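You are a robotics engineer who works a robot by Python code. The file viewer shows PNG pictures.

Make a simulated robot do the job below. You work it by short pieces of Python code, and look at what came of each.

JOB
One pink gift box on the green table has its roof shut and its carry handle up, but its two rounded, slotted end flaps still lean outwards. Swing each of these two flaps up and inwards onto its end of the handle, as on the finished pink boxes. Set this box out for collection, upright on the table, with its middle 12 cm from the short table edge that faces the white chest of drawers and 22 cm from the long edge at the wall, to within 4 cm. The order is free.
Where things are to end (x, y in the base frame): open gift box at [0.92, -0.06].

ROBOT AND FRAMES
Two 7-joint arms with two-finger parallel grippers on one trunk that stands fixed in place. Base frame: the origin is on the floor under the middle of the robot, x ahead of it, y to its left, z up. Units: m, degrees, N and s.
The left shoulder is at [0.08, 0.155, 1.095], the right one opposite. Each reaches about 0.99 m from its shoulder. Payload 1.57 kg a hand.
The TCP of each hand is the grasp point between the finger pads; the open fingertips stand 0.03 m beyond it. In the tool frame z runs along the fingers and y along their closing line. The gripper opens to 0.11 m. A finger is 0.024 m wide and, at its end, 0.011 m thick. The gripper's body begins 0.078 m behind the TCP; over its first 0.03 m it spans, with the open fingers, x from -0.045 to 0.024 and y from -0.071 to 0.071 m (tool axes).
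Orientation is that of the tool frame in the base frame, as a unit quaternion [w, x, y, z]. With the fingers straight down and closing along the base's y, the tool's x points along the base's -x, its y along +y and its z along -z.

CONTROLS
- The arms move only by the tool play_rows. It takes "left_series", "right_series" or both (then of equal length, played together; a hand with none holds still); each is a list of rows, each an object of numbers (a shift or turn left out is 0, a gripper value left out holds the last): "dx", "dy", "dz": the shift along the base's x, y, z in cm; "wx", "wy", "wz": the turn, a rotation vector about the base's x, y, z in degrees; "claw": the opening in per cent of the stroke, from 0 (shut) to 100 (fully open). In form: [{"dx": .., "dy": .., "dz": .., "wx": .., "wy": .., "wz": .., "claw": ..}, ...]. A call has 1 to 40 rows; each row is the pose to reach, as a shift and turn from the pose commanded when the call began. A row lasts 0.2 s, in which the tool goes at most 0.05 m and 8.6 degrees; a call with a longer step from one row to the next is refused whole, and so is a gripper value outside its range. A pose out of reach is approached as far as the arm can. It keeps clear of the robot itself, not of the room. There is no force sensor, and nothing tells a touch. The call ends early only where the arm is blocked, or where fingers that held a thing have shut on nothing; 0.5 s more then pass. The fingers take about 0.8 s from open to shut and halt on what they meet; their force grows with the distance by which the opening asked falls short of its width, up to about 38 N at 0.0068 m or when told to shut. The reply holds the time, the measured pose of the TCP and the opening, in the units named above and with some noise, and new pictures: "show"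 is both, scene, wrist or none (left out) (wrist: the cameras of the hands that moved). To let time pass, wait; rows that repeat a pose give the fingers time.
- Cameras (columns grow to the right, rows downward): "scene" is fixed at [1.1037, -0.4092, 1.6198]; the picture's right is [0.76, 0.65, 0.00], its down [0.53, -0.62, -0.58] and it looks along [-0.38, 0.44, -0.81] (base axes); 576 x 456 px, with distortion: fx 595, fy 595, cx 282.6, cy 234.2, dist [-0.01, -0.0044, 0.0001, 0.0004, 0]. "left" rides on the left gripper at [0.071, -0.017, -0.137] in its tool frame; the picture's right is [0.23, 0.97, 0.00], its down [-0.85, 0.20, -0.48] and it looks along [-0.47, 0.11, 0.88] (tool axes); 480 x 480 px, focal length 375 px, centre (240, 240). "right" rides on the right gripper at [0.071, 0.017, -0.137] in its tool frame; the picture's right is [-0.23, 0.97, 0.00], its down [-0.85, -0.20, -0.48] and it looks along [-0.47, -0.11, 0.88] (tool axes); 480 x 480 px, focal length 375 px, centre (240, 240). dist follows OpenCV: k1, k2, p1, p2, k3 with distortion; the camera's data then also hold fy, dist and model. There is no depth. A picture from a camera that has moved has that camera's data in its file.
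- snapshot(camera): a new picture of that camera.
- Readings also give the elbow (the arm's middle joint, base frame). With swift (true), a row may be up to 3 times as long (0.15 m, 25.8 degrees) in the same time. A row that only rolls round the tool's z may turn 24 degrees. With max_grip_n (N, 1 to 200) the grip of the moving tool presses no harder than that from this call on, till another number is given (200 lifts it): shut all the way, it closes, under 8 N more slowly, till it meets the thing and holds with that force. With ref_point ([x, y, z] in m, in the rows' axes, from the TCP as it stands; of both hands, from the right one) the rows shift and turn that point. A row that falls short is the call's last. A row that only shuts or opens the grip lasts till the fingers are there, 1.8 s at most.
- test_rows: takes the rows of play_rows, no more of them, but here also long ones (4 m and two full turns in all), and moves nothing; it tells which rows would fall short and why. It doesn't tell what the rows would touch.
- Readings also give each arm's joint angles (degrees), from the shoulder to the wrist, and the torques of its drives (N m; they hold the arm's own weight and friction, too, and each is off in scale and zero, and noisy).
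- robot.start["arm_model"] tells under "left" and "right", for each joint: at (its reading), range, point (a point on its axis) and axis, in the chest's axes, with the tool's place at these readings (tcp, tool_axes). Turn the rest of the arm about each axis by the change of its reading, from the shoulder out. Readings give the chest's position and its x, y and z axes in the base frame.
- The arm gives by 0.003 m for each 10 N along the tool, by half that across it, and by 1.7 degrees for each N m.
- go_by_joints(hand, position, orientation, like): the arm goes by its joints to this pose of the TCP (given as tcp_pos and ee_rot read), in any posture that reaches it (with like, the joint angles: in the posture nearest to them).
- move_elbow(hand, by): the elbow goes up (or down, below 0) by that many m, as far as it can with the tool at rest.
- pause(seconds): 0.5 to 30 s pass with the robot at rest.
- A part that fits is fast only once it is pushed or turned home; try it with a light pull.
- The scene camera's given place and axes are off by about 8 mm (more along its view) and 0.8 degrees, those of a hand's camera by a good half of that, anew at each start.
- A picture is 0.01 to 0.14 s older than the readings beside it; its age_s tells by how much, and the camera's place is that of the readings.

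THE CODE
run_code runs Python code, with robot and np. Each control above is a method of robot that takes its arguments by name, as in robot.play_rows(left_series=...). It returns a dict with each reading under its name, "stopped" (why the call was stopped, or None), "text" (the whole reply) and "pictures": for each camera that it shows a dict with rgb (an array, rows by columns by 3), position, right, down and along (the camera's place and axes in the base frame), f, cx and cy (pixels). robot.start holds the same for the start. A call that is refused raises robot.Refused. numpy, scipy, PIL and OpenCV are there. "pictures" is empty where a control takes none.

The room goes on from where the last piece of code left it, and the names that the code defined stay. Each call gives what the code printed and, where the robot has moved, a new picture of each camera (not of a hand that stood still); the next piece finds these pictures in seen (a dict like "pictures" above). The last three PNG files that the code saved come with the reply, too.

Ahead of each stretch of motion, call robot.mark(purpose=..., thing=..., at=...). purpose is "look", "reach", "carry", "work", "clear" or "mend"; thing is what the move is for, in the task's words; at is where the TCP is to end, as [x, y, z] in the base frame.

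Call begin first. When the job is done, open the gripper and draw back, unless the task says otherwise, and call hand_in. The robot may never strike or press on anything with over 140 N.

Request:
begin()

```text
The code runs in /workdir/runs/start0.
time: 0.0
left_tcp_pos: [0.61, 0.2258, 0.9831]
left_ee_rot: [-0.001, 0.001, 1.0, 0.0]
left_grip_width: 0.1102
left_joint angles: [2.0, 29.7, -4.5, 97.5, -8.7, 52.1, -0.5]
left_joint torques: [-3.82, -19.53, 0.99, -7.84, 0.17, 0.06, -0.01]
left_elbow: [0.3068, 0.2167, 1.4118]
right_tcp_pos: [0.5688, -0.1865, 1.0123]
right_ee_rot: [0.0, -0.001, 1.0, 0.001]
right_grip_width: 0.1101
right_joint angles: [-5.9, 22.6, -8.1, 105.1, -7.6, 52.3, 3.0]
right_joint torques: [-1.65, -18.52, 2.25, -7.58, 0.1, 0.17, 0.1]
right_elbow: [0.2624, -0.1969, 1.4376]
chest position: [0.084, -0.0004, 1.0946]
chest axes: [[1.0, 0.0004, -0.0034], [-0.0004, 1.0, -0.0001], [0.0034, 0.0001, 1.0]]
at 0 s; pictures: scene, right, left
```

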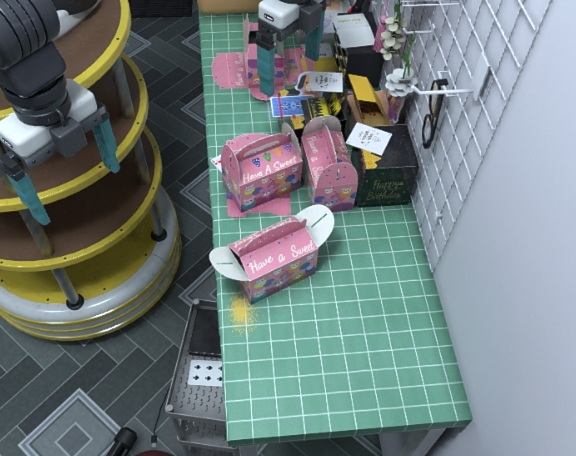

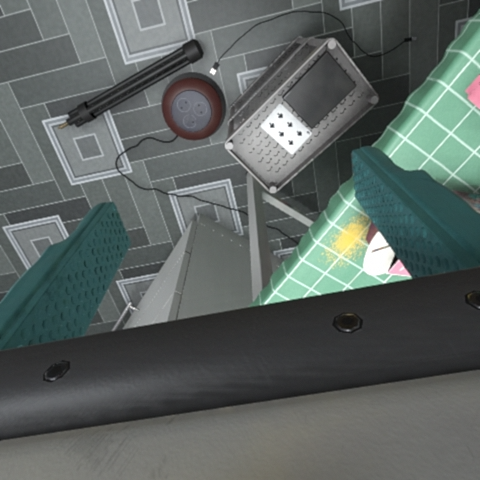

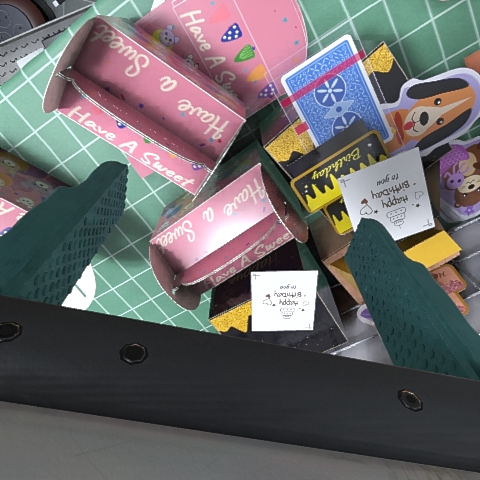

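```python
import numpy as np, cv2
from PIL import Image
st=robot.start
print(st.keys())
for k,p in st['pictures'].items():
    print(k,{a:b for a,b in p.items() if a!='rgb'})
print(st['arm_model'])
def crop(rgb,box,s,name):
    im=Image.fromarray(rgb).crop(box); im=im.resize((im.width*s,im.height*s),Image.BICUBIC); im.save(name)
S=st['pictures']['scene']
crop(S['rgb'],(195,185,355,325),6,'a.png')
crop(S['rgb'],(205,100,375,230),6,'b.png')
crop(st['pictures']['left']['rgb'],(20,0,340,320),3,'c.png')
```

```text
dict_keys(['stopped', 'text', 'time', 'left_tcp_pos', 'left_ee_rot', 'left_grip_width', 'left_joint angles', 'left_joint torques', 'left_elbow', 'right_tcp_pos', 'right_ee_rot', 'right_grip_width', 'right_joint angles', 'right_joint torques', 'right_elbow', 'chest position', 'chest axes', 'pictures', 'arm_model'])
scene {'position': array([ 1.1037, -0.4092,  1.6198]), 'right': array([0.7621, 0.6475, 0.    ]), 'down': array([ 0.5267, -0.62  , -0.5816]), 'along': array([-0.3765,  0.4432, -0.8135]), 'f': 595.0, 'cx': 282.6, 'cy': 234.2, 'fy': 595.0, 'dist': array([-0.01  , -0.0044,  0.0001,  0.0004,  0.    ]), 'model': 'radial', 'age_s': 0.018}
right {'position': array([ 0.4966, -0.1696,  1.1506]), 'right': array([2.266e-01, 9.740e-01, 4.000e-04]), 'down': array([ 0.8558, -0.1993,  0.4775]), 'along': array([ 0.4651, -0.1079, -0.8786]), 'f': 374.6, 'cx': 240.0, 'cy': 240.0, 'age_s': 0.04}
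left {'position': array([0.5384, 0.2086, 1.119 ]), 'right': array([-2.289e-01,  9.735e-01, -9.000e-04]), 'down': array([0.8547, 0.2014, 0.4785]), 'along': array([ 0.466 ,  0.1087, -0.8781]), 'f': 374.6, 'cx': 240.0, 'cy': 240.0, 'age_s': 0.022}
{'left': {'at': [1.96, 29.74, -4.53, 97.53, -8.72, 52.05, -0.54], 'range': [[-129.0, 129.0], [-84.0, 118.0], [-147.0, 147.0], [2.0, 147.0], [-164.0, 164.0], [-115.0, 115.0], [-172.0, 172.0]], 'point': [[-0.0032, 0.131, -0.1477], [-0.0037, 0.1549, 0.0004], [0.0543, 0.1731, 0.1011], [0.2229, 0.2167, 0.3168], [0.3342, 0.2237, 0.2791], [0.5215, 0.2255, 0.1347], [0.5219, 0.2255, 0.0648]], 'axis': [[-0.0034, 0.1592, 0.9872], [-0.0336, 0.9867, -0.1592], [-0.4928, -0.1549, -0.8562], [-0.1021, 0.9875, -0.1199], [-0.7921, -0.0078, 0.6103], [-0.0097, 1.0, 0.0001], [-0.0058, -0.0002, 1.0]], 'slides': [False, False, False, False, False, False, False], 'tcp': [0.523, 0.2255, -0.1082], 'tool_axes': [[-1.0, -0.0004, -0.0058], [-0.0004, 1.0, 0.0002], [0.0058, 0.0002, -1.0]]}, 'right': {'at': [-5.86, 22.64, -8.14, 105.13, -7.64, 52.28, 2.98], 'range': [[-129.0, 129.0], [-84.0, 118.0], [-147.0, 147.0], [2.0, 147.0], [-164.0, 164.0], [-115.0, 115.0], [-172.0, 172.0]], 'point': [[-0.0032, -0.1312, -0.1477], [-0.0037, -0.1551, 0.0004], [0.041, -0.1679, 0.1085], [0.1808, -0.1971, 0.346], [0.2926, -0.1963, 0.3088], [0.4802, -0.1865, 0.1652], [0.4806, -0.1865, 0.0952]], 'axis': [[0.0034, 0.1594, -0.9872], [-0.1026, 0.9821, 0.1582], [0.3797, -0.1084, 0.9187], [0.0286, 0.994, 0.1054], [0.7935, 0.0416, -0.6072], [-0.0524, 0.9986, -0.0002], [0.0058, 0.0001, -1.0]], 'slides': [False, False, False, False, False, False, False], 'tcp': [0.4816, -0.1865, -0.0778], 'tool_axes': [[-1.0, -0.0005, -0.0058], [-0.0005, 1.0, 0.0001], [0.0058, 0.0001, -1.0]]}}
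at 0 s; pictures: a.png, b.png, c.png
```

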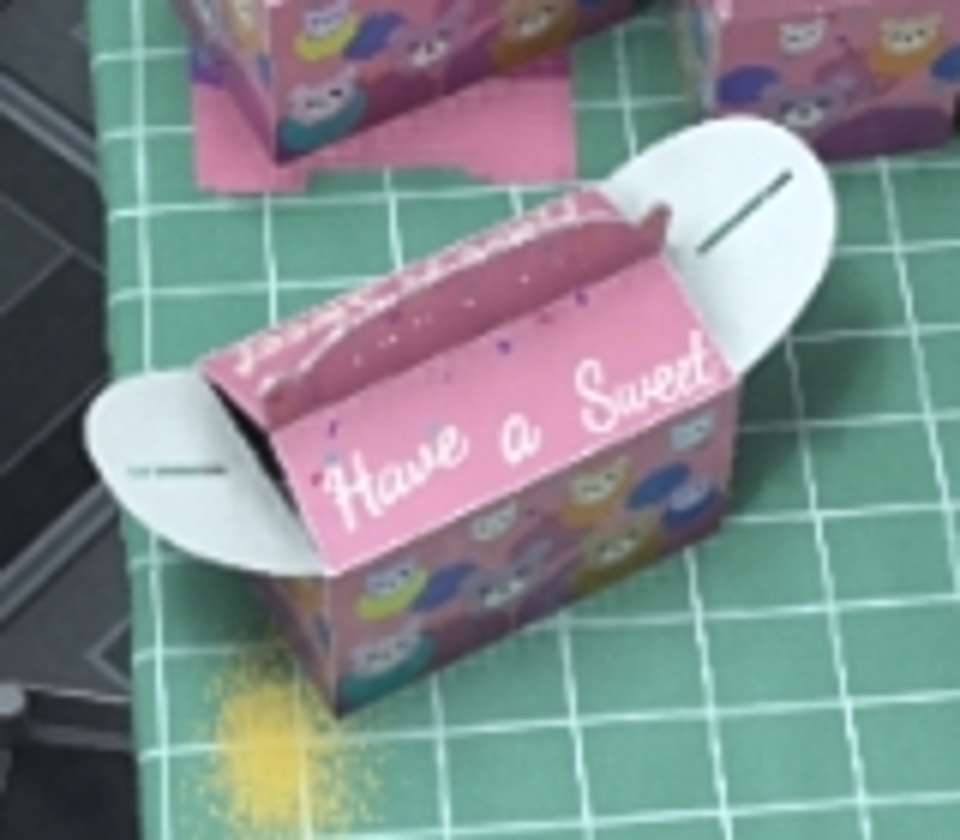

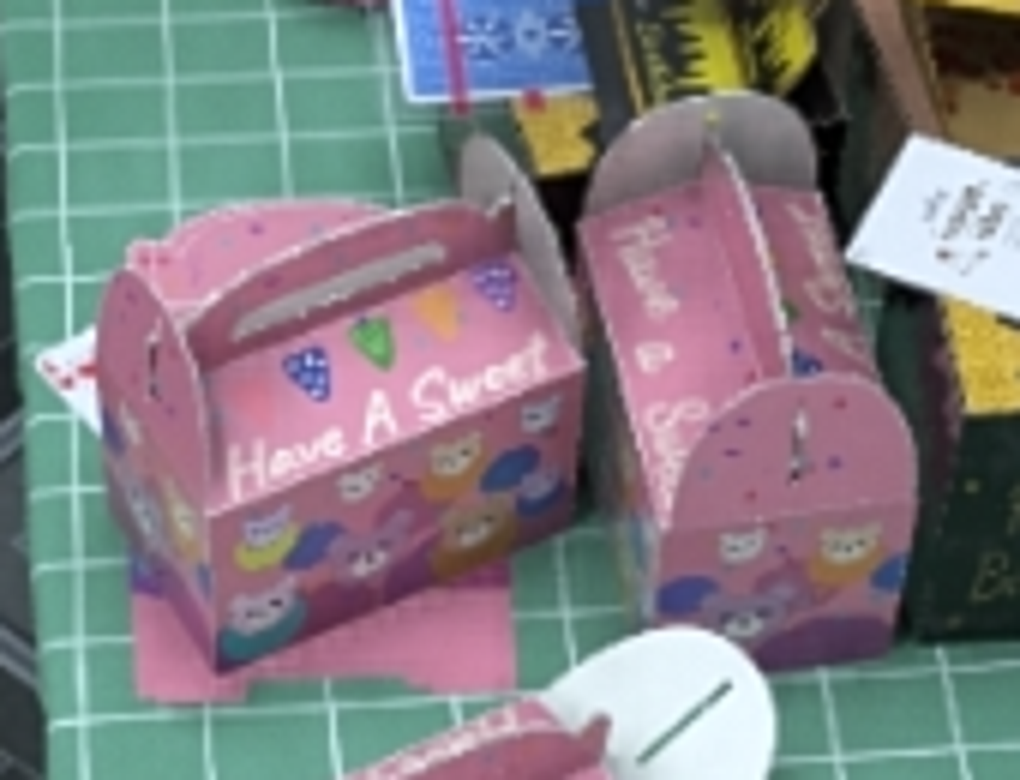

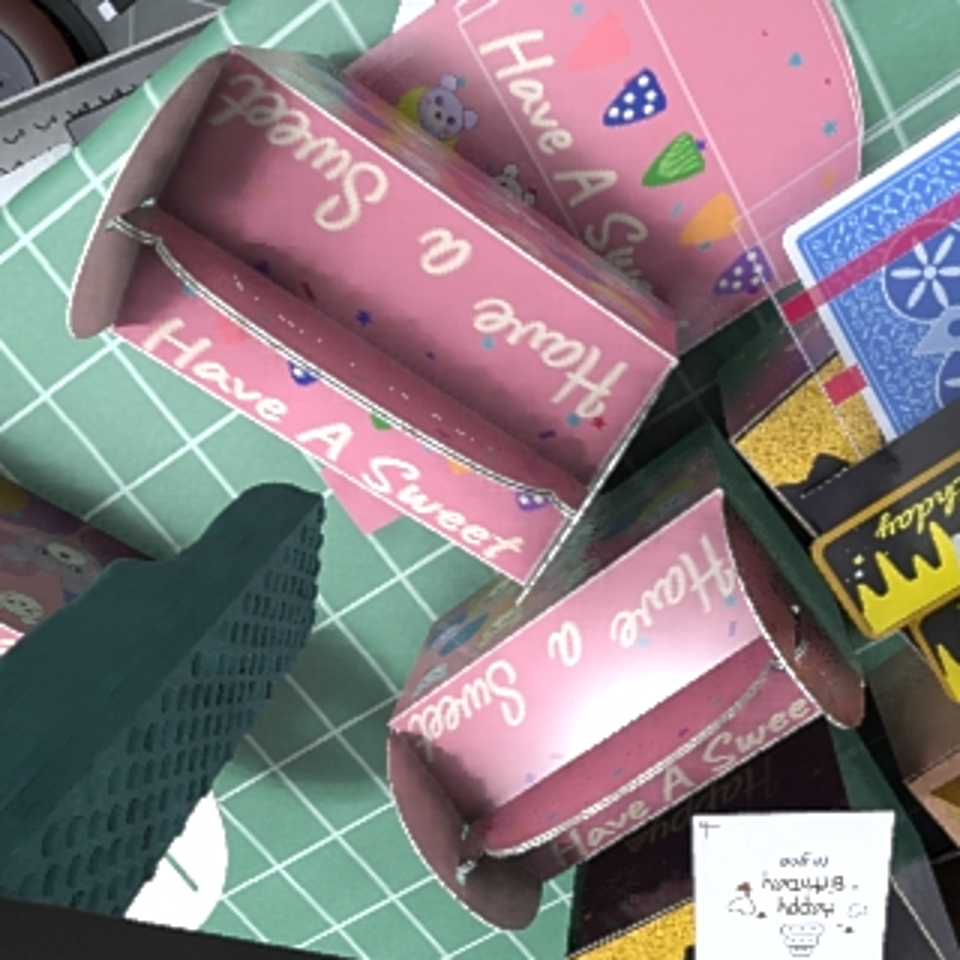

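```python
from scipy.spatial.transform import Rotation as Rot
from scipy.optimize import least_squares
np.set_printoptions(precision=4,suppress=True)
def ray(p,uv):
    u,v=uv
    x=(u-p['cx'])/p['f']; y=(v-p['cy'])/p.get('fy',p['f'])
    if 'dist' in p:
        K=np.array([[p['f'],0,p['cx']],[0,p['fy'],p['cy']],[0,0,1]])
        x,y=cv2.undistortPoints(np.array([[[u,v]]],float),K,np.array(p['dist']))[0,0]
    d=x*p['right']+y*p['down']+p['along']
    return np.array(p['position']),d/np.linalg.norm(d)
def proj(p,X):
    X=np.atleast_2d(X)-p['position']
    z=X@p['along'];x=X@p['right']/z;y=X@p['down']/z
    if 'dist' in p:
        k1,k2,p1,p2,k3=p['dist'];r2=x*x+y*y;f=1+k1*r2+k2*r2*r2
        x,y=x*f+2*p1*x*y+p2*(r2+2*x*x),y*f+p1*(r2+2*y*y)+2*p2*x*y
    return np.c_[x*p['f']+p['cx'],y*p.get('fy',p['f'])+p['cy']]
def tri(obs):
    A=np.zeros((3,3));b=np.zeros(3)
    for p,uv in obs:
        o,d=ray(p,uv);M=np.eye(3)-np.outer(d,d);A+=M;b+=M@o
    X=np.linalg.solve(A,b)
    return X,[ (proj(p,X)[0]-uv).round(1) for p,uv in obs]
def onz(p,uv,z):
    o,d=ray(p,uv);return o+d*(z-o[2])/d[2]
L0=st['pictures']['left'];R0=st['pictures']['right']
ca=lambda x,y:(195+x/6-.5,185+y/6-.5)
cb=lambda x,y:(205+x/6-.5,100+y/6-.5)
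cc=lambda x,y:(20+x/3-.5,y/3-.5)
print('eaveFL',tri([(S,cb(212,515)),(L0,cc(112,328))]))
print('eaveFR',tri([(S,cb(585,365)),(L0,cc(528,585))]))
print('box2 eave far-left',tri([(S,cb(580,220)),(L0,cc(720,490))]))
print('box2 eave near-left',tri([(S,cb(662,528)),(L0,cc(390,725))]))
print('flat corner',tri([(S,cb(515,685)),(L0,cc(368,533))]))
crop(R0['rgb'],(220,0,480,320),3,'c.png')
crop(S['rgb'],(180,170,490,456),3,'a.png')
```

```text
eaveFL (array([0.6118, 0.0711, 0.8107]), [array([6.8, 0.3]), array([-11.1, -14.1])])
eaveFR (array([0.6566, 0.1894, 0.8151]), [array([ 6.2, -1.9]), array([ -8.8, -11. ])])
box2 eave far-left (array([0.6167, 0.2355, 0.8166]), [array([ 6. , -2.1]), array([ -9. , -11.7])])
box2 eave near-left (array([0.7132, 0.1559, 0.8123]), [array([ 6.3, -2.1]), array([-8.3, -9.8])])
flat corner (array([0.6825, 0.1279, 0.7359]), [array([ 6.6, -1.2]), array([-7.7, -9.7])])
at 0 s; pictures: c.png, a.png
```

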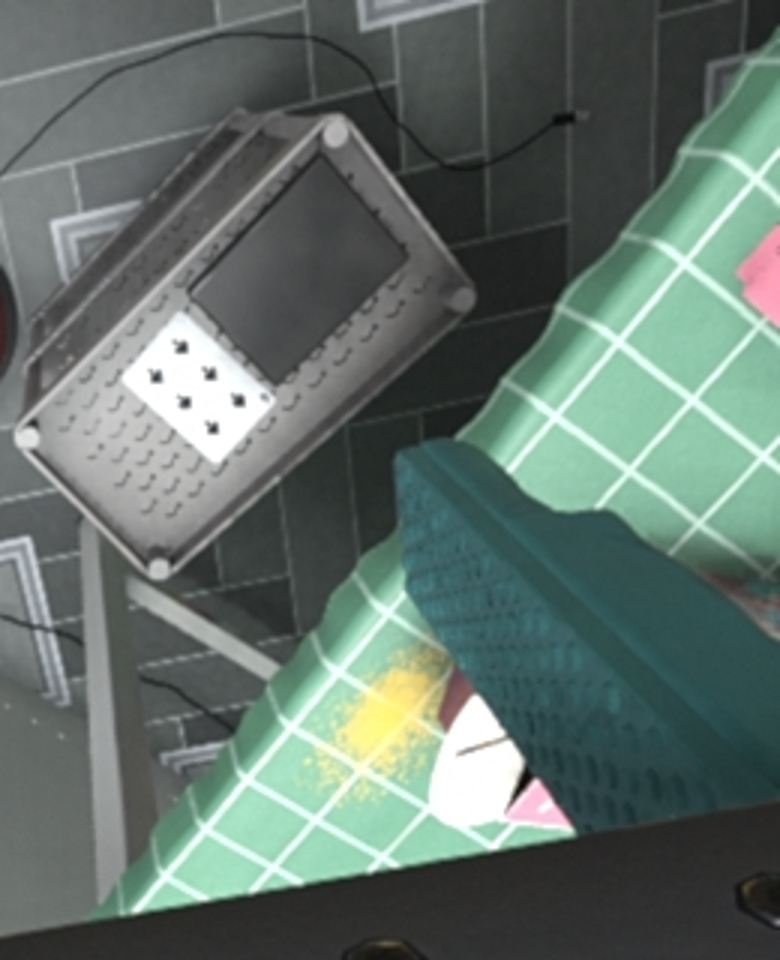

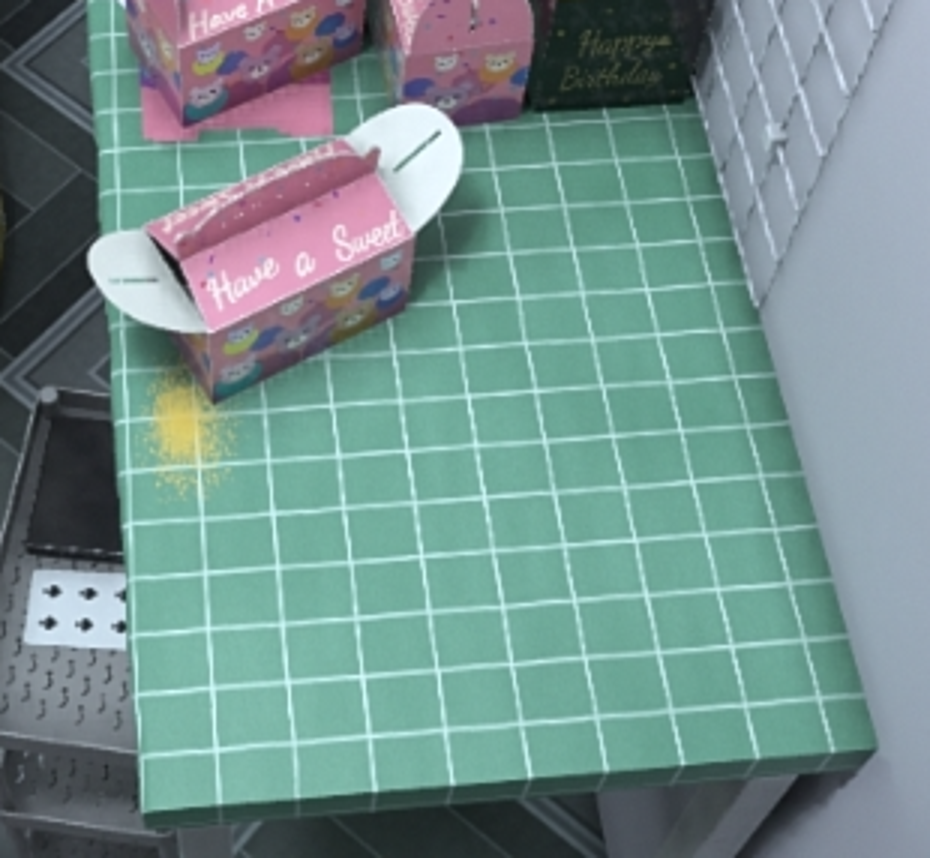

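```python
def ortho(p,z,x0=0.45,x1=1.15,y0=-0.35,y1=0.35,res=0.00075):
    xs=np.arange(x0,x1,res);ys=np.arange(y1,y0,-res)
    X,Y=np.meshgrid(xs,ys)
    P=np.c_[X.ravel(),Y.ravel(),np.full(X.size,z)]
    uv=proj(p,P).astype(np.float32)
    uv[((P-p['position'])@p['along'])<0.02]=-10
    im=cv2.remap(p['rgb'],uv[:,0].reshape(X.shape),uv[:,1].reshape(X.shape),cv2.INTER_CUBIC)
    for x in np.arange(np.ceil(x0*10)/10,x1,0.1):
        for y in np.arange(np.ceil(y0*10)/10,y1,0.1):
            c=(int(round((x-x0)/res)),int(round((y1-y)/res)))
            cv2.drawMarker(im,c,(255,0,0),0,10,1);cv2.putText(im,'%.1f,%.1f'%(x,y),(c[0]+3,c[1]-3),0,0.35,(255,0,0),1)
    return im
for n,p in zip('abc',(S,L0,R0)): Image.fromarray(ortho(p,0.735)).save(n+'.png')
```

```text
at 0 s; pictures: a.png, b.png, c.png
```

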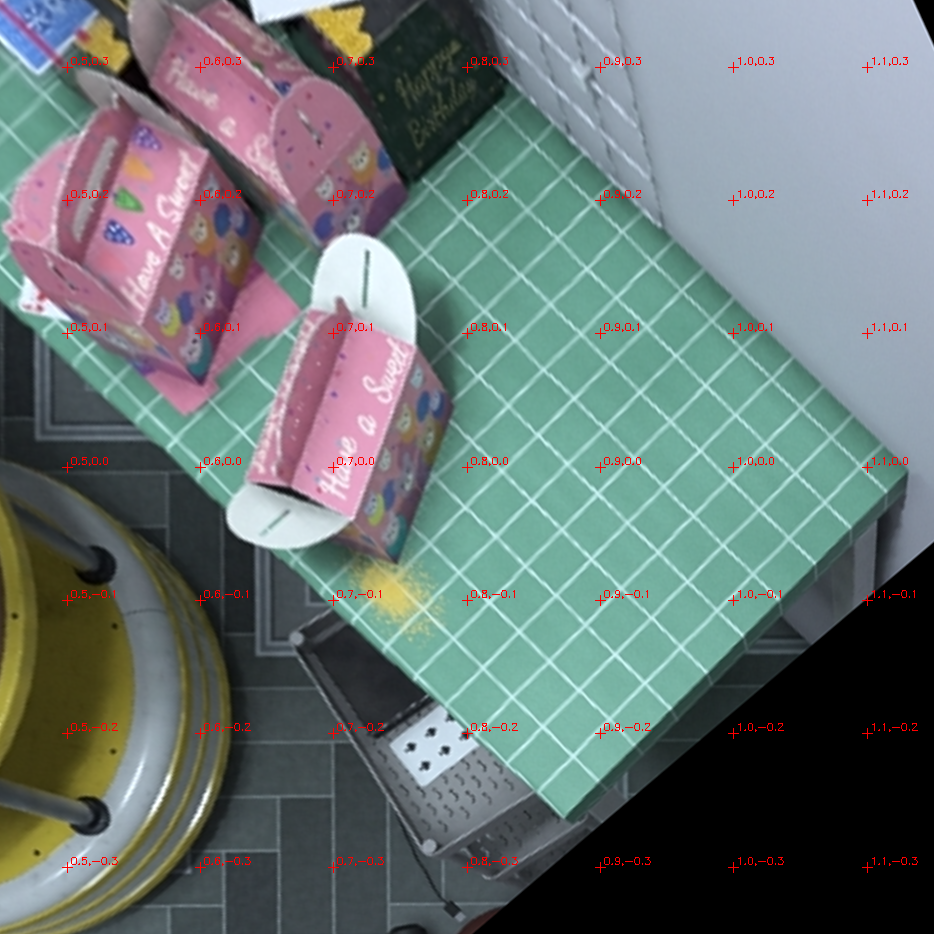

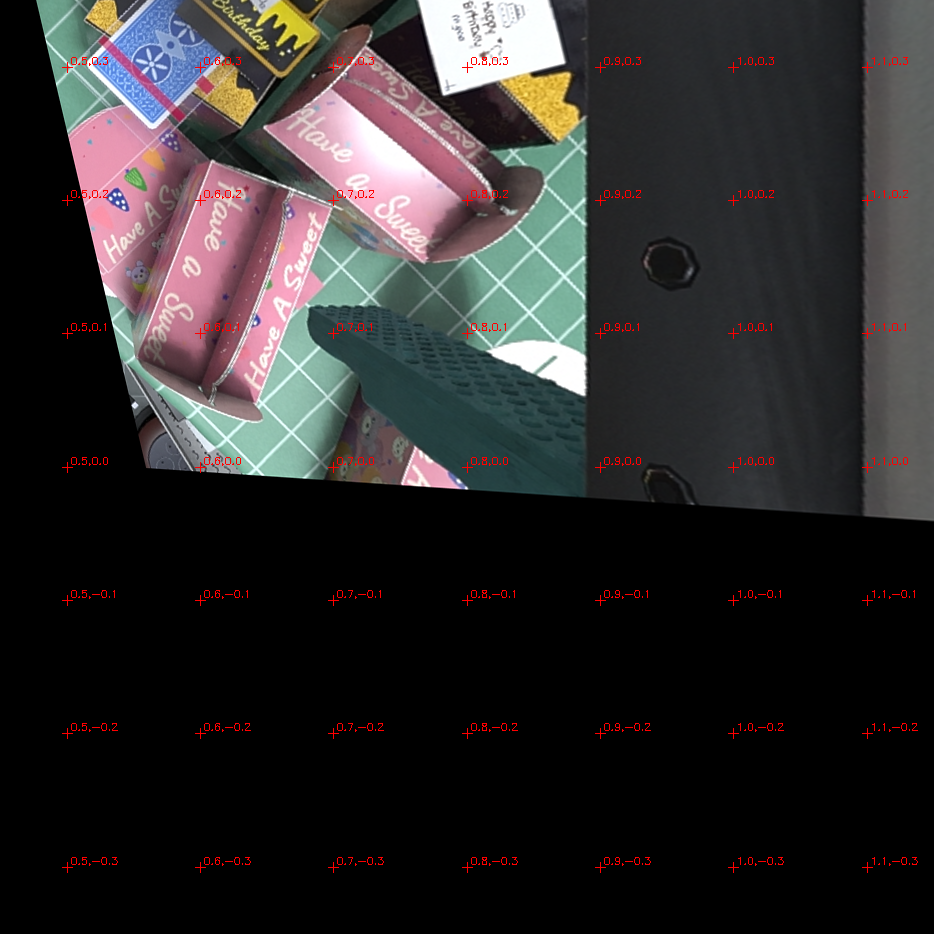

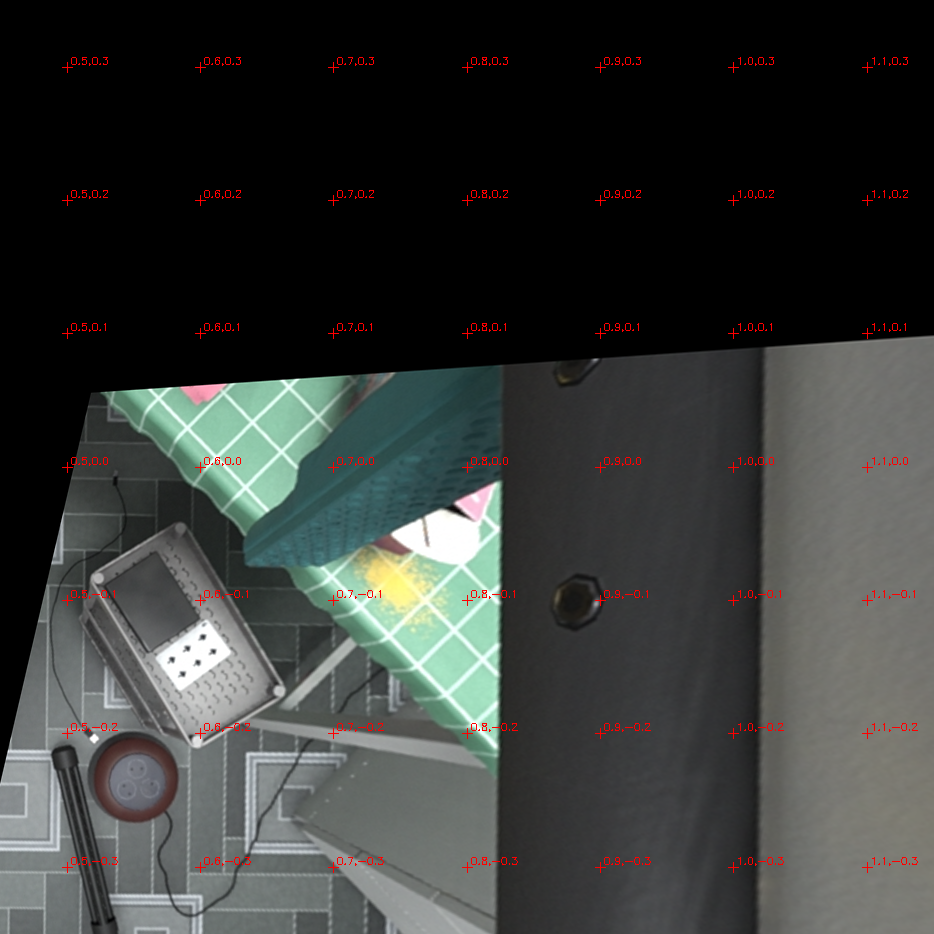

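```python
from scipy import ndimage as ndi
TH=np.radians(-43.8)
def gridpts(p,z,th=TH,c=(0.8,0.0),half=0.45,res=0.001,thr=9):
    e1=np.array([np.cos(th),np.sin(th)]);e2=np.array([-np.sin(th),np.cos(th)])
    a=np.arange(-half,half,res);A,B=np.meshgrid(a,a)
    XY=np.array(c)+A.reshape(-1,1)*e1+B.reshape(-1,1)*e2
    P=np.c_[XY,np.full(len(XY),z)]
    uv=proj(p,P).astype(np.float32);uv[((P-p['position'])@p['along'])<0.02]=-10
    im=cv2.remap(p['rgb'],uv[:,0].reshape(A.shape),uv[:,1].reshape(A.shape),cv2.INTER_CUBIC).astype(float)
    g=im.mean(2)
    sm=ndi.uniform_filter(im,(9,9,1))
    green=(sm[...,1]-sm[...,0]>18)&(sm[...,1]>90)&(sm[...,1]>sm[...,2]+2)
    green=ndi.binary_erosion(green,iterations=6)
    r1=-ndi.gaussian_filter(g,(1.3,5),order=(2,0))*1.7*2;r2=-ndi.gaussian_filter(g,(5,1.3),order=(0,2))*1.7*2
    r=np.minimum(r1,r2);rs=r1+r2
    pk=(rs==ndi.maximum_filter(rs,15))&(r>thr)&green
    out=[]
    for i,j in zip(*np.nonzero(pk)):
        if min(i,j)<2 or max(i,j)>len(a)-3: continue
        di=0.5*(r1[i-1,j]-r1[i+1,j])/(r1[i-1,j]-2*r1[i,j]+r1[i+1,j]);dj=0.5*(r2[i,j-1]-r2[i,j+1])/(r2[i,j-1]-2*r2[i,j]+r2[i,j+1])
        if abs(di)>1.5 or abs(dj)>1.5: continue
        xy=np.array(c)+(a[j]+dj*res)*e1+(a[i]+di*res)*e2
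        out.append(np.r_[xy,proj(p,np.r_[xy,z])[0]])
    return np.array(out)
e1=np.array([np.cos(TH),np.sin(TH)]);e2=np.array([-np.sin(TH),np.cos(TH)])
G={}
for n,p in zip('abc',(S,L0,R0)):
    g=gridpts(p,0.735,thr=7);G[n]=g
    im=cv2.resize(p['rgb'],None,fx=2,fy=2,interpolation=cv2.INTER_CUBIC)
    for q in g: cv2.circle(im,(int(q[2]*2+1),int(q[3]*2+1)),4,(255,0,0),1)
    Image.fromarray(im).save(n+'.png')
    print(n,len(g))
    if n!='a':print(np.c_[g[:,:2]@e1,g[:,:2]@e2])
g=G['a'];print(np.c_[g[:,:2]@e1,g[:,:2]@e2][:40])
```

```text
a 106
b 17
[[0.4325 0.4442]
 [0.4637 0.4435]
 [0.4644 0.4813]
 [0.4655 0.5191]
 [0.4345 0.52  ]
 [0.1874 0.564 ]
 [0.1564 0.5647]
 [0.4363 0.5958]
 [0.4051 0.5966]
 [0.468  0.633 ]
 [0.4989 0.6324]
 [0.5308 0.6696]
 [0.4997 0.6703]
 [0.5005 0.7082]
 [0.5312 0.7074]
 [0.5016 0.7464]
 [0.4714 0.785 ]]
c 19
[[0.7143 0.4181]
 [0.6837 0.4195]
 [0.6532 0.4205]
 [0.3746 0.4217]
 [0.6224 0.4217]
 [0.5917 0.423 ]
 [0.5607 0.4241]
 [0.468  0.4277]
 [0.4368 0.4288]
 [0.4057 0.4297]
 [0.3746 0.4308]
 [0.6857 0.4577]
 [0.6552 0.4587]
 [0.469  0.4656]
 [0.4831 0.4652]
 [0.438  0.4664]
 [0.6561 0.4967]
 [0.4705 0.5034]
 [0.4394 0.5045]]
[[0.5321 0.4157]
 [0.5633 0.4158]
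 [0.5952 0.4158]
 [0.6269 0.4154]
 [0.4053 0.4173]
 [0.3739 0.4177]
 [0.4366 0.4173]
 [0.3106 0.4187]
 [0.3421 0.4186]
 [0.1516 0.4201]
 [0.1842 0.4192]
 [0.216  0.4199]
 [0.785  0.4521]
 [0.7213 0.4526]
 [0.753  0.4525]
 [0.6591 0.4537]
 [0.6903 0.4532]
 [0.438  0.4557]
 [0.1531 0.4586]
 [0.1851 0.4583]
 [0.7227 0.4911]
 [0.7539 0.491 ]
 [0.7855 0.4911]
 [0.6597 0.4919]
 [0.6909 0.4917]
 [0.5969 0.4929]
 [0.628  0.4923]
 [0.4074 0.4944]
 [0.1543 0.498 ]
 [0.7858 0.5289]
 [0.7234 0.5298]
 [0.7548 0.5293]
 [0.5972 0.5309]
 [0.6291 0.531 ]
 [0.6603 0.5304]
 [0.6922 0.5305]
 [0.1555 0.5359]
 [0.1562 0.5502]
 [0.7238 0.568 ]
 [0.7555 0.5678]]
at 0 s; pictures: a.png, b.png, c.png
```

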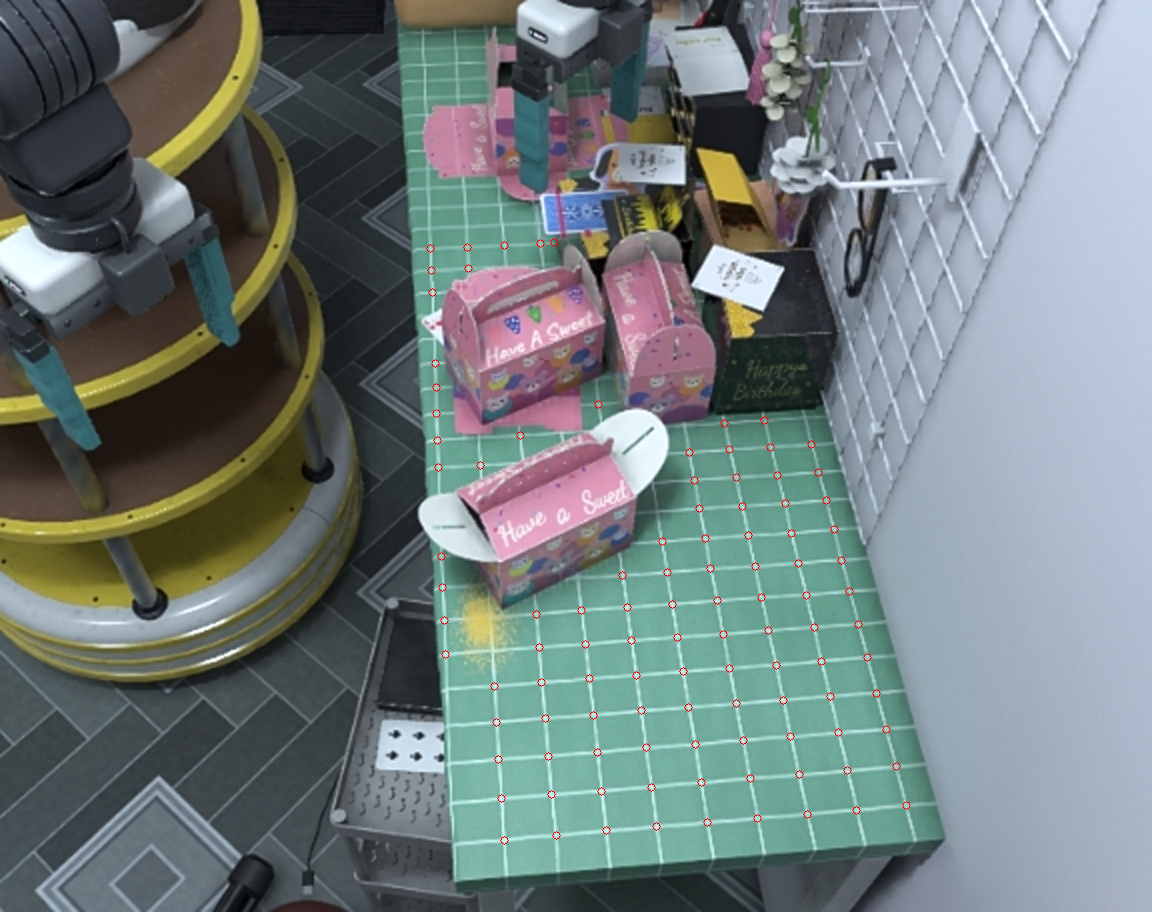

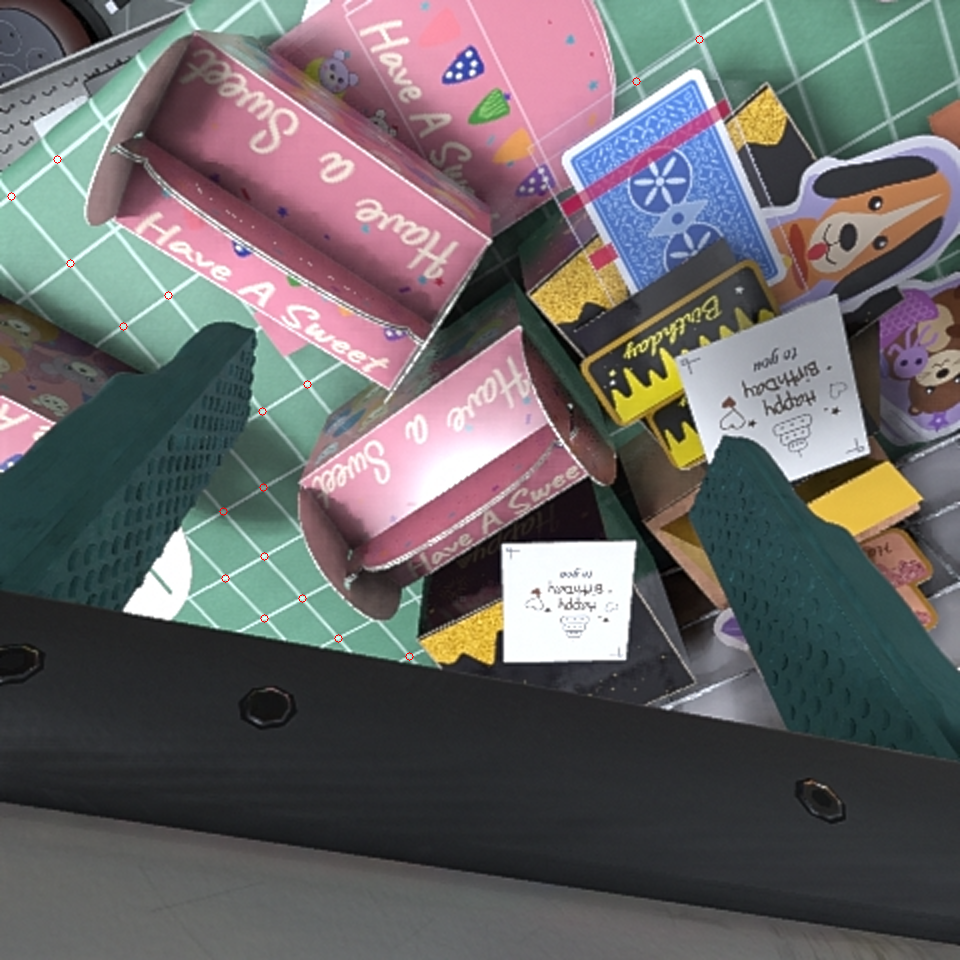

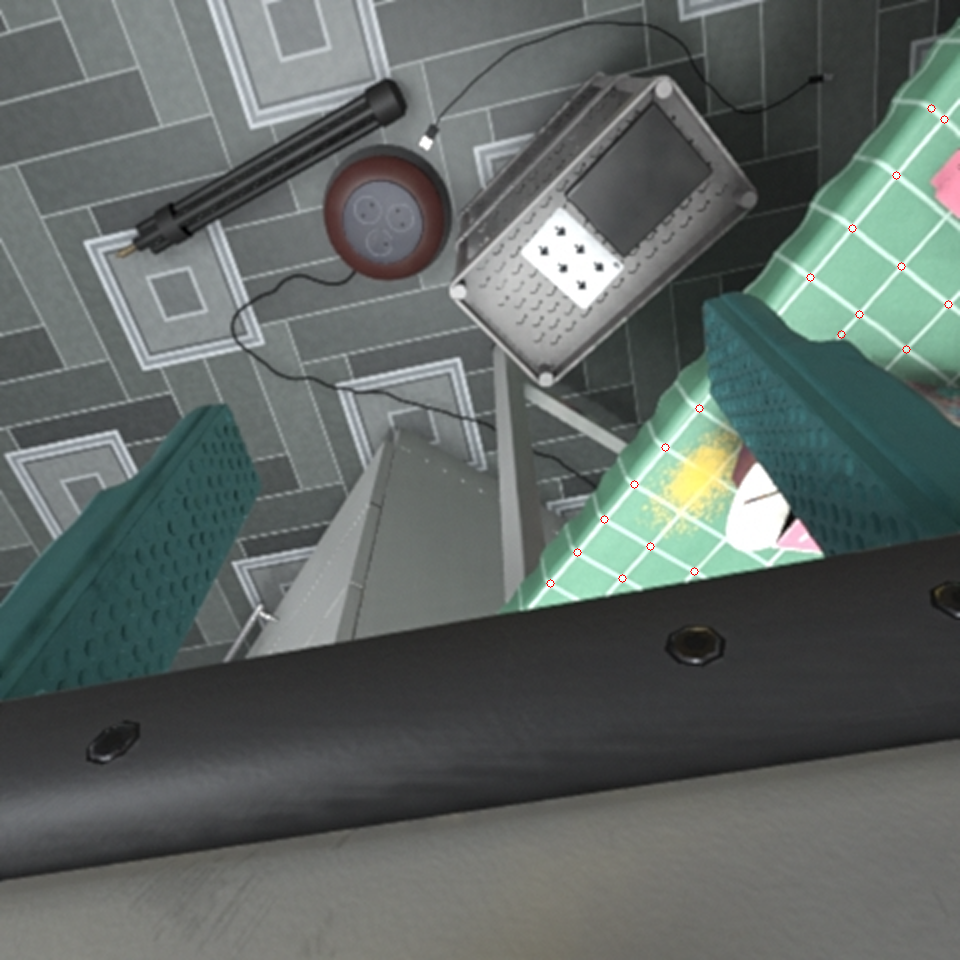

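```python
def Rq(q): return Rot.from_quat([q[1],q[2],q[3],q[0]])
def toolpose(r,h): return np.array(r[h+'_tcp_pos']),Rq(r[h+'_ee_rot']).as_matrix()
def view(p,box,s,name=None,lines=[],pts=[],col=(255,0,0)):
    im=Image.fromarray(p['rgb']).crop(box); im=np.array(im.resize((im.width*s,im.height*s),Image.BICUBIC))
    f=lambda X:((proj(p,X)+0.5-np.array(box[:2]))*s*16).round().astype(np.int32)
    for l in lines: cv2.polylines(im,[f(np.array(l))],False,col,1,cv2.LINE_AA,4)
    for q in pts: cv2.circle(im,tuple(int(v) for v in f(np.array(q))[0]),3*16,col,1,cv2.LINE_AA,4)
    if name: Image.fromarray(im).save(name)
    return im
def fingerlines(r,h):
    t,R=toolpose(r,h);w=r[h+'_grip_width']/2;out=[]
    for s in(-1,1):
        out.append(np.array([[-.012,s*w,-.03],[-.012,s*w,.03],[.012,s*w,.03],[.012,s*w,-.03]])@R.T+t)
        out.append(np.array([[-.012,s*w,.03],[-.012,s*(w+.011),.03],[.012,s*(w+.011),.03],[.012,s*w,.03]])@R.T+t)
    return out
fl=fingerlines(st,'left');fr=fingerlines(st,'right')
Image.fromarray(np.hstack([view(L0,(60,140,160,260),6,lines=fl),view(L0,(320,195,420,315),6,lines=fl)])).save('a.png')
Image.fromarray(np.hstack([view(R0,(60,180,160,300),6,lines=fr),view(R0,(320,125,420,245),6,lines=fr)])).save('b.png')
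Image.fromarray(np.hstack([view(S,(0,100,130,240),5,lines=fr),view(S,(230,0,350,140),5,lines=fl)])).save('c.png')
```

```text
at 0 s; pictures: a.png, b.png, c.png
```

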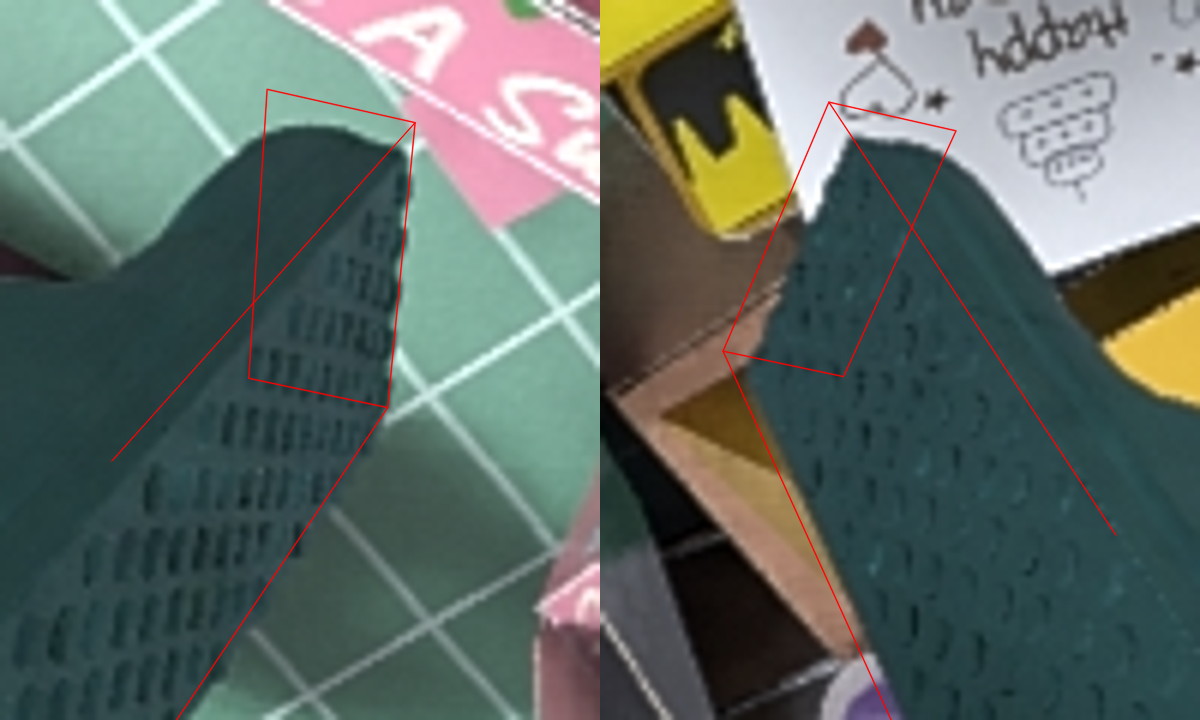

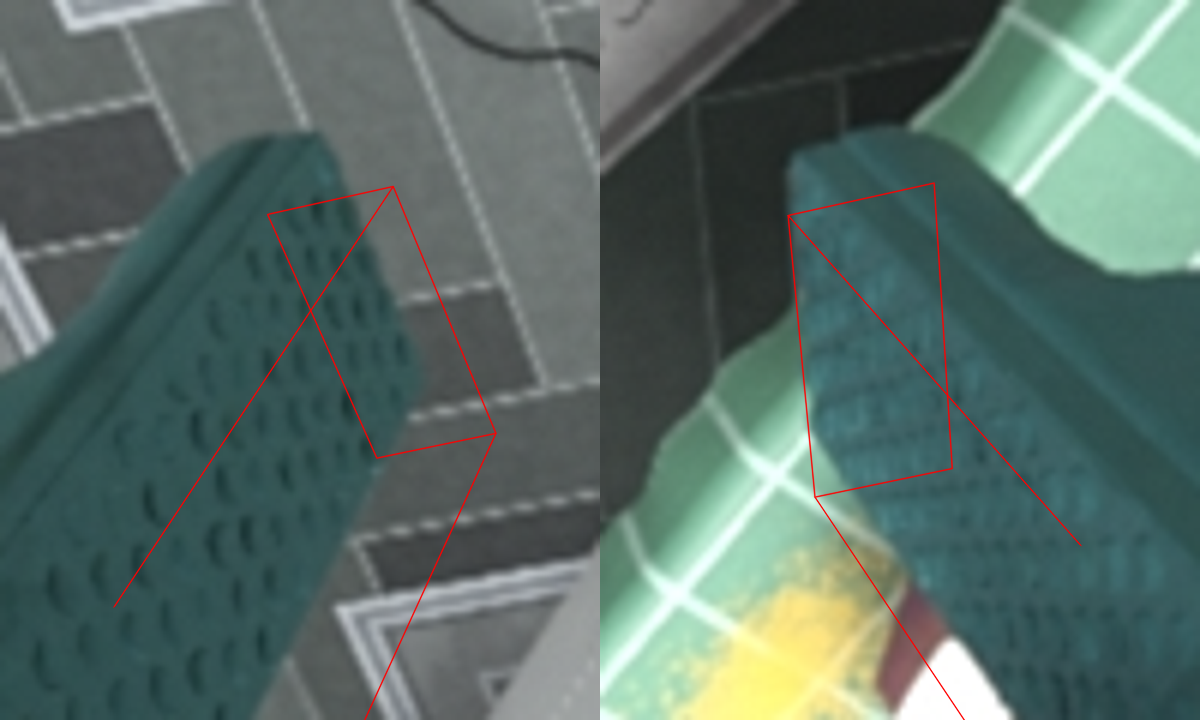

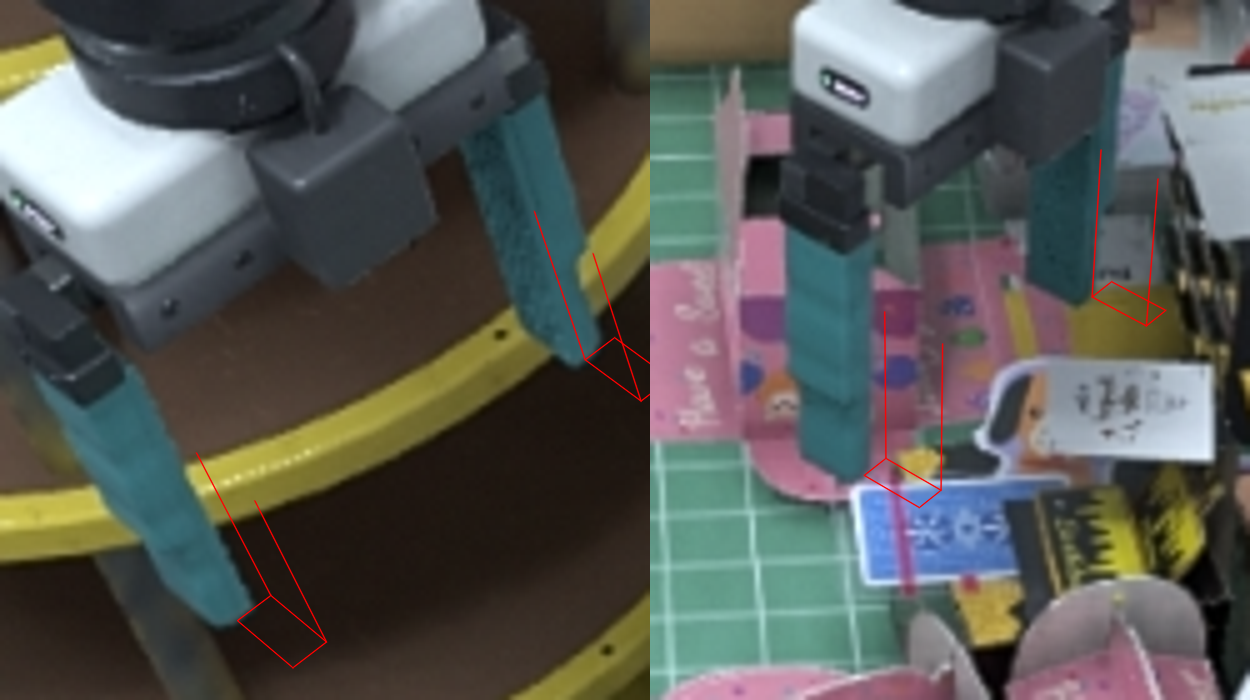

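```python
z6=lambda bx,by,s:(lambda x,y:(bx+x/s-.5,by+y/s-.5))
frames={'S0':('scene',S),'L0':('left',L0),'R0':('right',R0)}
known=[]  # frame, X, uv, sigma
def fin(r,h,sx,sy):
    t,R=toolpose(r,h);return t+R@np.array([sx*.0113,sy*r[h+'_grip_width']/2,.0297])
# hand-camera finger points are given through the nominal mount, so reading noise drops out
def camtool(p,h):
    s=-1 if h=='left' else 1
    # nominal mount
    pos=np.array([0.071,0.017*s,-0.137]);rt=np.array([-0.2277*s,0.9737,0]);al=np.array([-0.4656,-0.1083*s,0.8783]);dn=np.cross(al,rt)
    Rc=np.c_[rt,dn,al];u,_,vt=np.linalg.svd(Rc);Rc=u@vt
    Rw=np.c_[p['right'],p['down'],p['along']];R=Rw@Rc.T
    return p['position']-R@pos,R
print(camtool(L0,'left')[0],st['left_tcp_pos'],camtool(R0,'right')[0],st['right_tcp_pos'])
def finc(p,h,sx,sy,w=0.11):
    t,R=camtool(p,h);return t+R@np.array([sx*.0113,sy*w/2,.0297])
f=z6(60,140,6);known+=[('L0',finc(L0,'left',1,-1),f(405,148),1),('L0',finc(L0,'left',-1,-1),f(388,415),1.5)]
f=z6(320,195,6);known+=[('L0',finc(L0,'left',1,1),f(250,138),1),('L0',finc(L0,'left',-1,1),f(148,370),1)]
f=z6(60,180,6);known+=[('R0',finc(R0,'right',1,-1),f(320,132),1),('R0',finc(R0,'right',-1,-1),f(425,378),1)]
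f=z6(320,125,6);known+=[('R0',finc(R0,'right',1,1),f(190,153),1),('R0',finc(R0,'right',-1,1),f(212,425),1.5)]
f=z6(0,100,5);known+=[('S0',fin(st,'right',-1,-1),f(252,608),1.5),('S0',fin(st,'right',1,1),f(522,330),1.2),('S0',fin(st,'right',-1,1),f(572,368),1.2)]
f=z6(230,0,5);known+=[('S0',fin(st,'left',1,1),f(378,278),1.2),('S0',fin(st,'left',-1,1),f(428,305),1.2),('S0',fin(st,'left',-1,-1),f(220,468),1.5)]
free=[[('S0',cb(212,515)),('L0',cc(112,328))],[('S0',cb(585,365)),('L0',cc(528,585))],[('S0',cb(580,220)),('L0',cc(720,490))],[('S0',cb(662,528)),('L0',cc(390,725))]]
gobs=[]
for fr_,k,o,sl in (('S0','a',(0.4366,0.4173),(0.025,-0.01)),('L0','b',(0.4325,0.4442),(0.025,-0.02)),('R0','c',(0.4368,0.4288),(0.035,-0.038))):
    for q in G[k]:
        a=q[:2]@e1-o[0];b=q[:2]@e2-o[1]
        sp=0.0315 if k=='a' else 0.031
        i=(a-sl[0]*b)/sp;j=(b-sl[1]*a)/0.0381
        if abs(i-round(i))<0.2 and abs(j-round(j))<0.2: gobs.append((fr_,round(i),round(j),q[2:]))
print(len(gobs))
CAMS=['scene','left','right']
def corr(p,d):
    Rw=np.c_[p['right'],p['down'],p['along']]
    q=dict(p);q['position']=p['position']+Rw@d[:3]
    R2=Rw@Rot.from_rotvec(d[3:]).as_matrix()
    q['right'],q['down'],q['along']=R2.T
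    return q
def gridX(g,i,j):
    u=np.array([np.cos(g[3]),np.sin(g[3]),0]);v=np.array([-np.sin(g[3]),np.cos(g[3]),0])
    return g[:3]+np.outer(i,u)*g[4]+np.outer(j,v)*g[5]
def BA(x0=None):
    names=list(frames)
    def res(x):
        D={c:x[6*i:6*i+6] for i,c in enumerate(CAMS)};g=x[18:24]
        FD=x[24:24+6*len(names)].reshape(-1,6);F=x[24+6*len(names):].reshape(-1,3)
        P={n:corr(corr(frames[n][1],D[frames[n][0]]),FD[k]) for k,n in enumerate(names)}
        r=[D['scene']/np.r_[[.008]*3,[.014]*3],D['left']/np.r_[[.005]*3,[.008]*3],D['right']/np.r_[[.005]*3,[.008]*3]]
        for k,n in enumerate(names): r.append(FD[k]/(np.r_[[.001]*3,[.002]*3] if frames[n][0]!='scene' else 1e-5))
        for n in names:
            o=[q for q in gobs if q[0]==n]
            if o: r.append(((proj(P[n],gridX(g,[q[1] for q in o],[q[2] for q in o]))-np.array([q[3] for q in o]))/0.5).ravel())
        for n,X,uv,s in known: r.append((proj(corr(frames[n][1],D[frames[n][0]]),X)[0]-uv)/s)
        for X,ob in zip(F,free):
            for n,uv in ob: r.append((proj(P[n],X)[0]-uv)/1.0)
        return np.concatenate(r)
    x=np.r_[np.zeros(18) if x0 is None else x0[:18],np.r_[0.4366*e1+0.43*e2,0.735,TH-0.02,0.0313,0.038] if x0 is None else x0[18:24],np.zeros(6*len(names)),np.concatenate([tri([(frames[n][1],uv) for n,uv in ob])[0] for ob in free])]
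    s=least_squares(res,x,loss='soft_l1',f_scale=2,x_scale=0.01)
    sd=np.sqrt(np.diag(np.linalg.inv(s.jac.T@s.jac)))
    print('rms',np.sqrt((s.fun**2).mean()),'max',abs(s.fun).max());print(s.x[:24].reshape(4,6));print(sd[:24].reshape(4,6));print(s.x[24+6*len(names):].reshape(-1,3))
    D={c:s.x[6*i:6*i+6] for i,c in enumerate(CAMS)};FD=s.x[24:24+6*len(names)].reshape(-1,6)
    return s.x,D,{n:corr(corr(frames[n][1],D[frames[n][0]]),FD[k]) for k,n in enumerate(names)}
xb,D,PC=BA()
```

```text
[0.6095 0.2256 0.982 ] [0.61, 0.2258, 0.9831] [ 0.5675 -0.1865  1.0136] [0.5688, -0.1865, 1.0123]
139
rms 0.3038868218961064 max 1.7334705082641524
[[-0.002   0.0049 -0.0035 -0.0036  0.0243 -0.0013]
 [-0.0001 -0.0033  0.0043 -0.0022 -0.0036 -0.0025]
 [ 0.0017  0.0022  0.0071 -0.0068  0.0057 -0.0073]
 [ 0.622   0.0137  0.7195 -0.7881  0.0319  0.0391]]
[[0.0025 0.0019 0.0028 0.0018 0.0022 0.0022]
 [0.0009 0.0006 0.0007 0.003  0.0046 0.003 ]
 [0.0008 0.0008 0.0007 0.0044 0.004  0.0027]
 [0.001  0.0009 0.0018 0.0026 0.0001 0.0001]]
[[0.6218 0.0759 0.8013]
 [0.6687 0.1966 0.8005]
 [0.6279 0.2452 0.7992]
 [0.7266 0.1617 0.7993]]
at 0 s; pictures: none, as the robot has not moved
```

```python
Sc=PC['S0'];Lc=PC['L0'];Rc=PC['R0'];ZT=0.7197
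for n,uv,z in [('bottom near L',ca(340,718),ZT),('bottom R',ca(722,535),ZT),('eave near L',ca(330,575),0.8),('eave R',ca(742,377),0.8),('eave far L',ca(198,365),0.8),('eave far R',ca(600,186),0.8)]:
    print(n,onz(Sc,uv,z))
f=z6(180,170,3)
for n,uv in [('table corner near',f(142,812)),('corner wall',f(876,748)),('wall edge',f(760,330))]: print(n,onz(Sc,uv,ZT))
c1=onz(Sc,f(876,748),ZT);u=np.array([np.cos(xb[21]),np.sin(xb[21]),0]);v=np.array([-u[1],u[0],0])
print('target',c1-0.12*u-0.22*v)
# average several snapshots
ims=[robot.snapshot(camera='scene')['pictures']['scene']['rgb'].astype(float) for _ in range(8)]
Sc['rgb']=np.mean(ims,0).round().astype(np.uint8)
view(Sc,(200,195,345,310),8,'a.png');view(Sc,(215,110,365,220),8,'b.png')
```

```text
bottom near L [ 0.7657 -0.059   0.7197]
bottom R [0.8114 0.0599 0.7197]
eave near L [ 0.7655 -0.0601  0.8   ]
eave R [0.8104 0.0618 0.8   ]
eave far L [ 0.6928 -0.033   0.8   ]
eave far R [0.7385 0.0879 0.8   ]
table corner near [ 0.8895 -0.2545  0.7197]
corner wall [1.1547 0.0094 0.7197]
wall edge [0.9785 0.1858 0.7197]
target [ 0.9141 -0.0606  0.7197]
at 0 s; pictures: a.png, b.png
```

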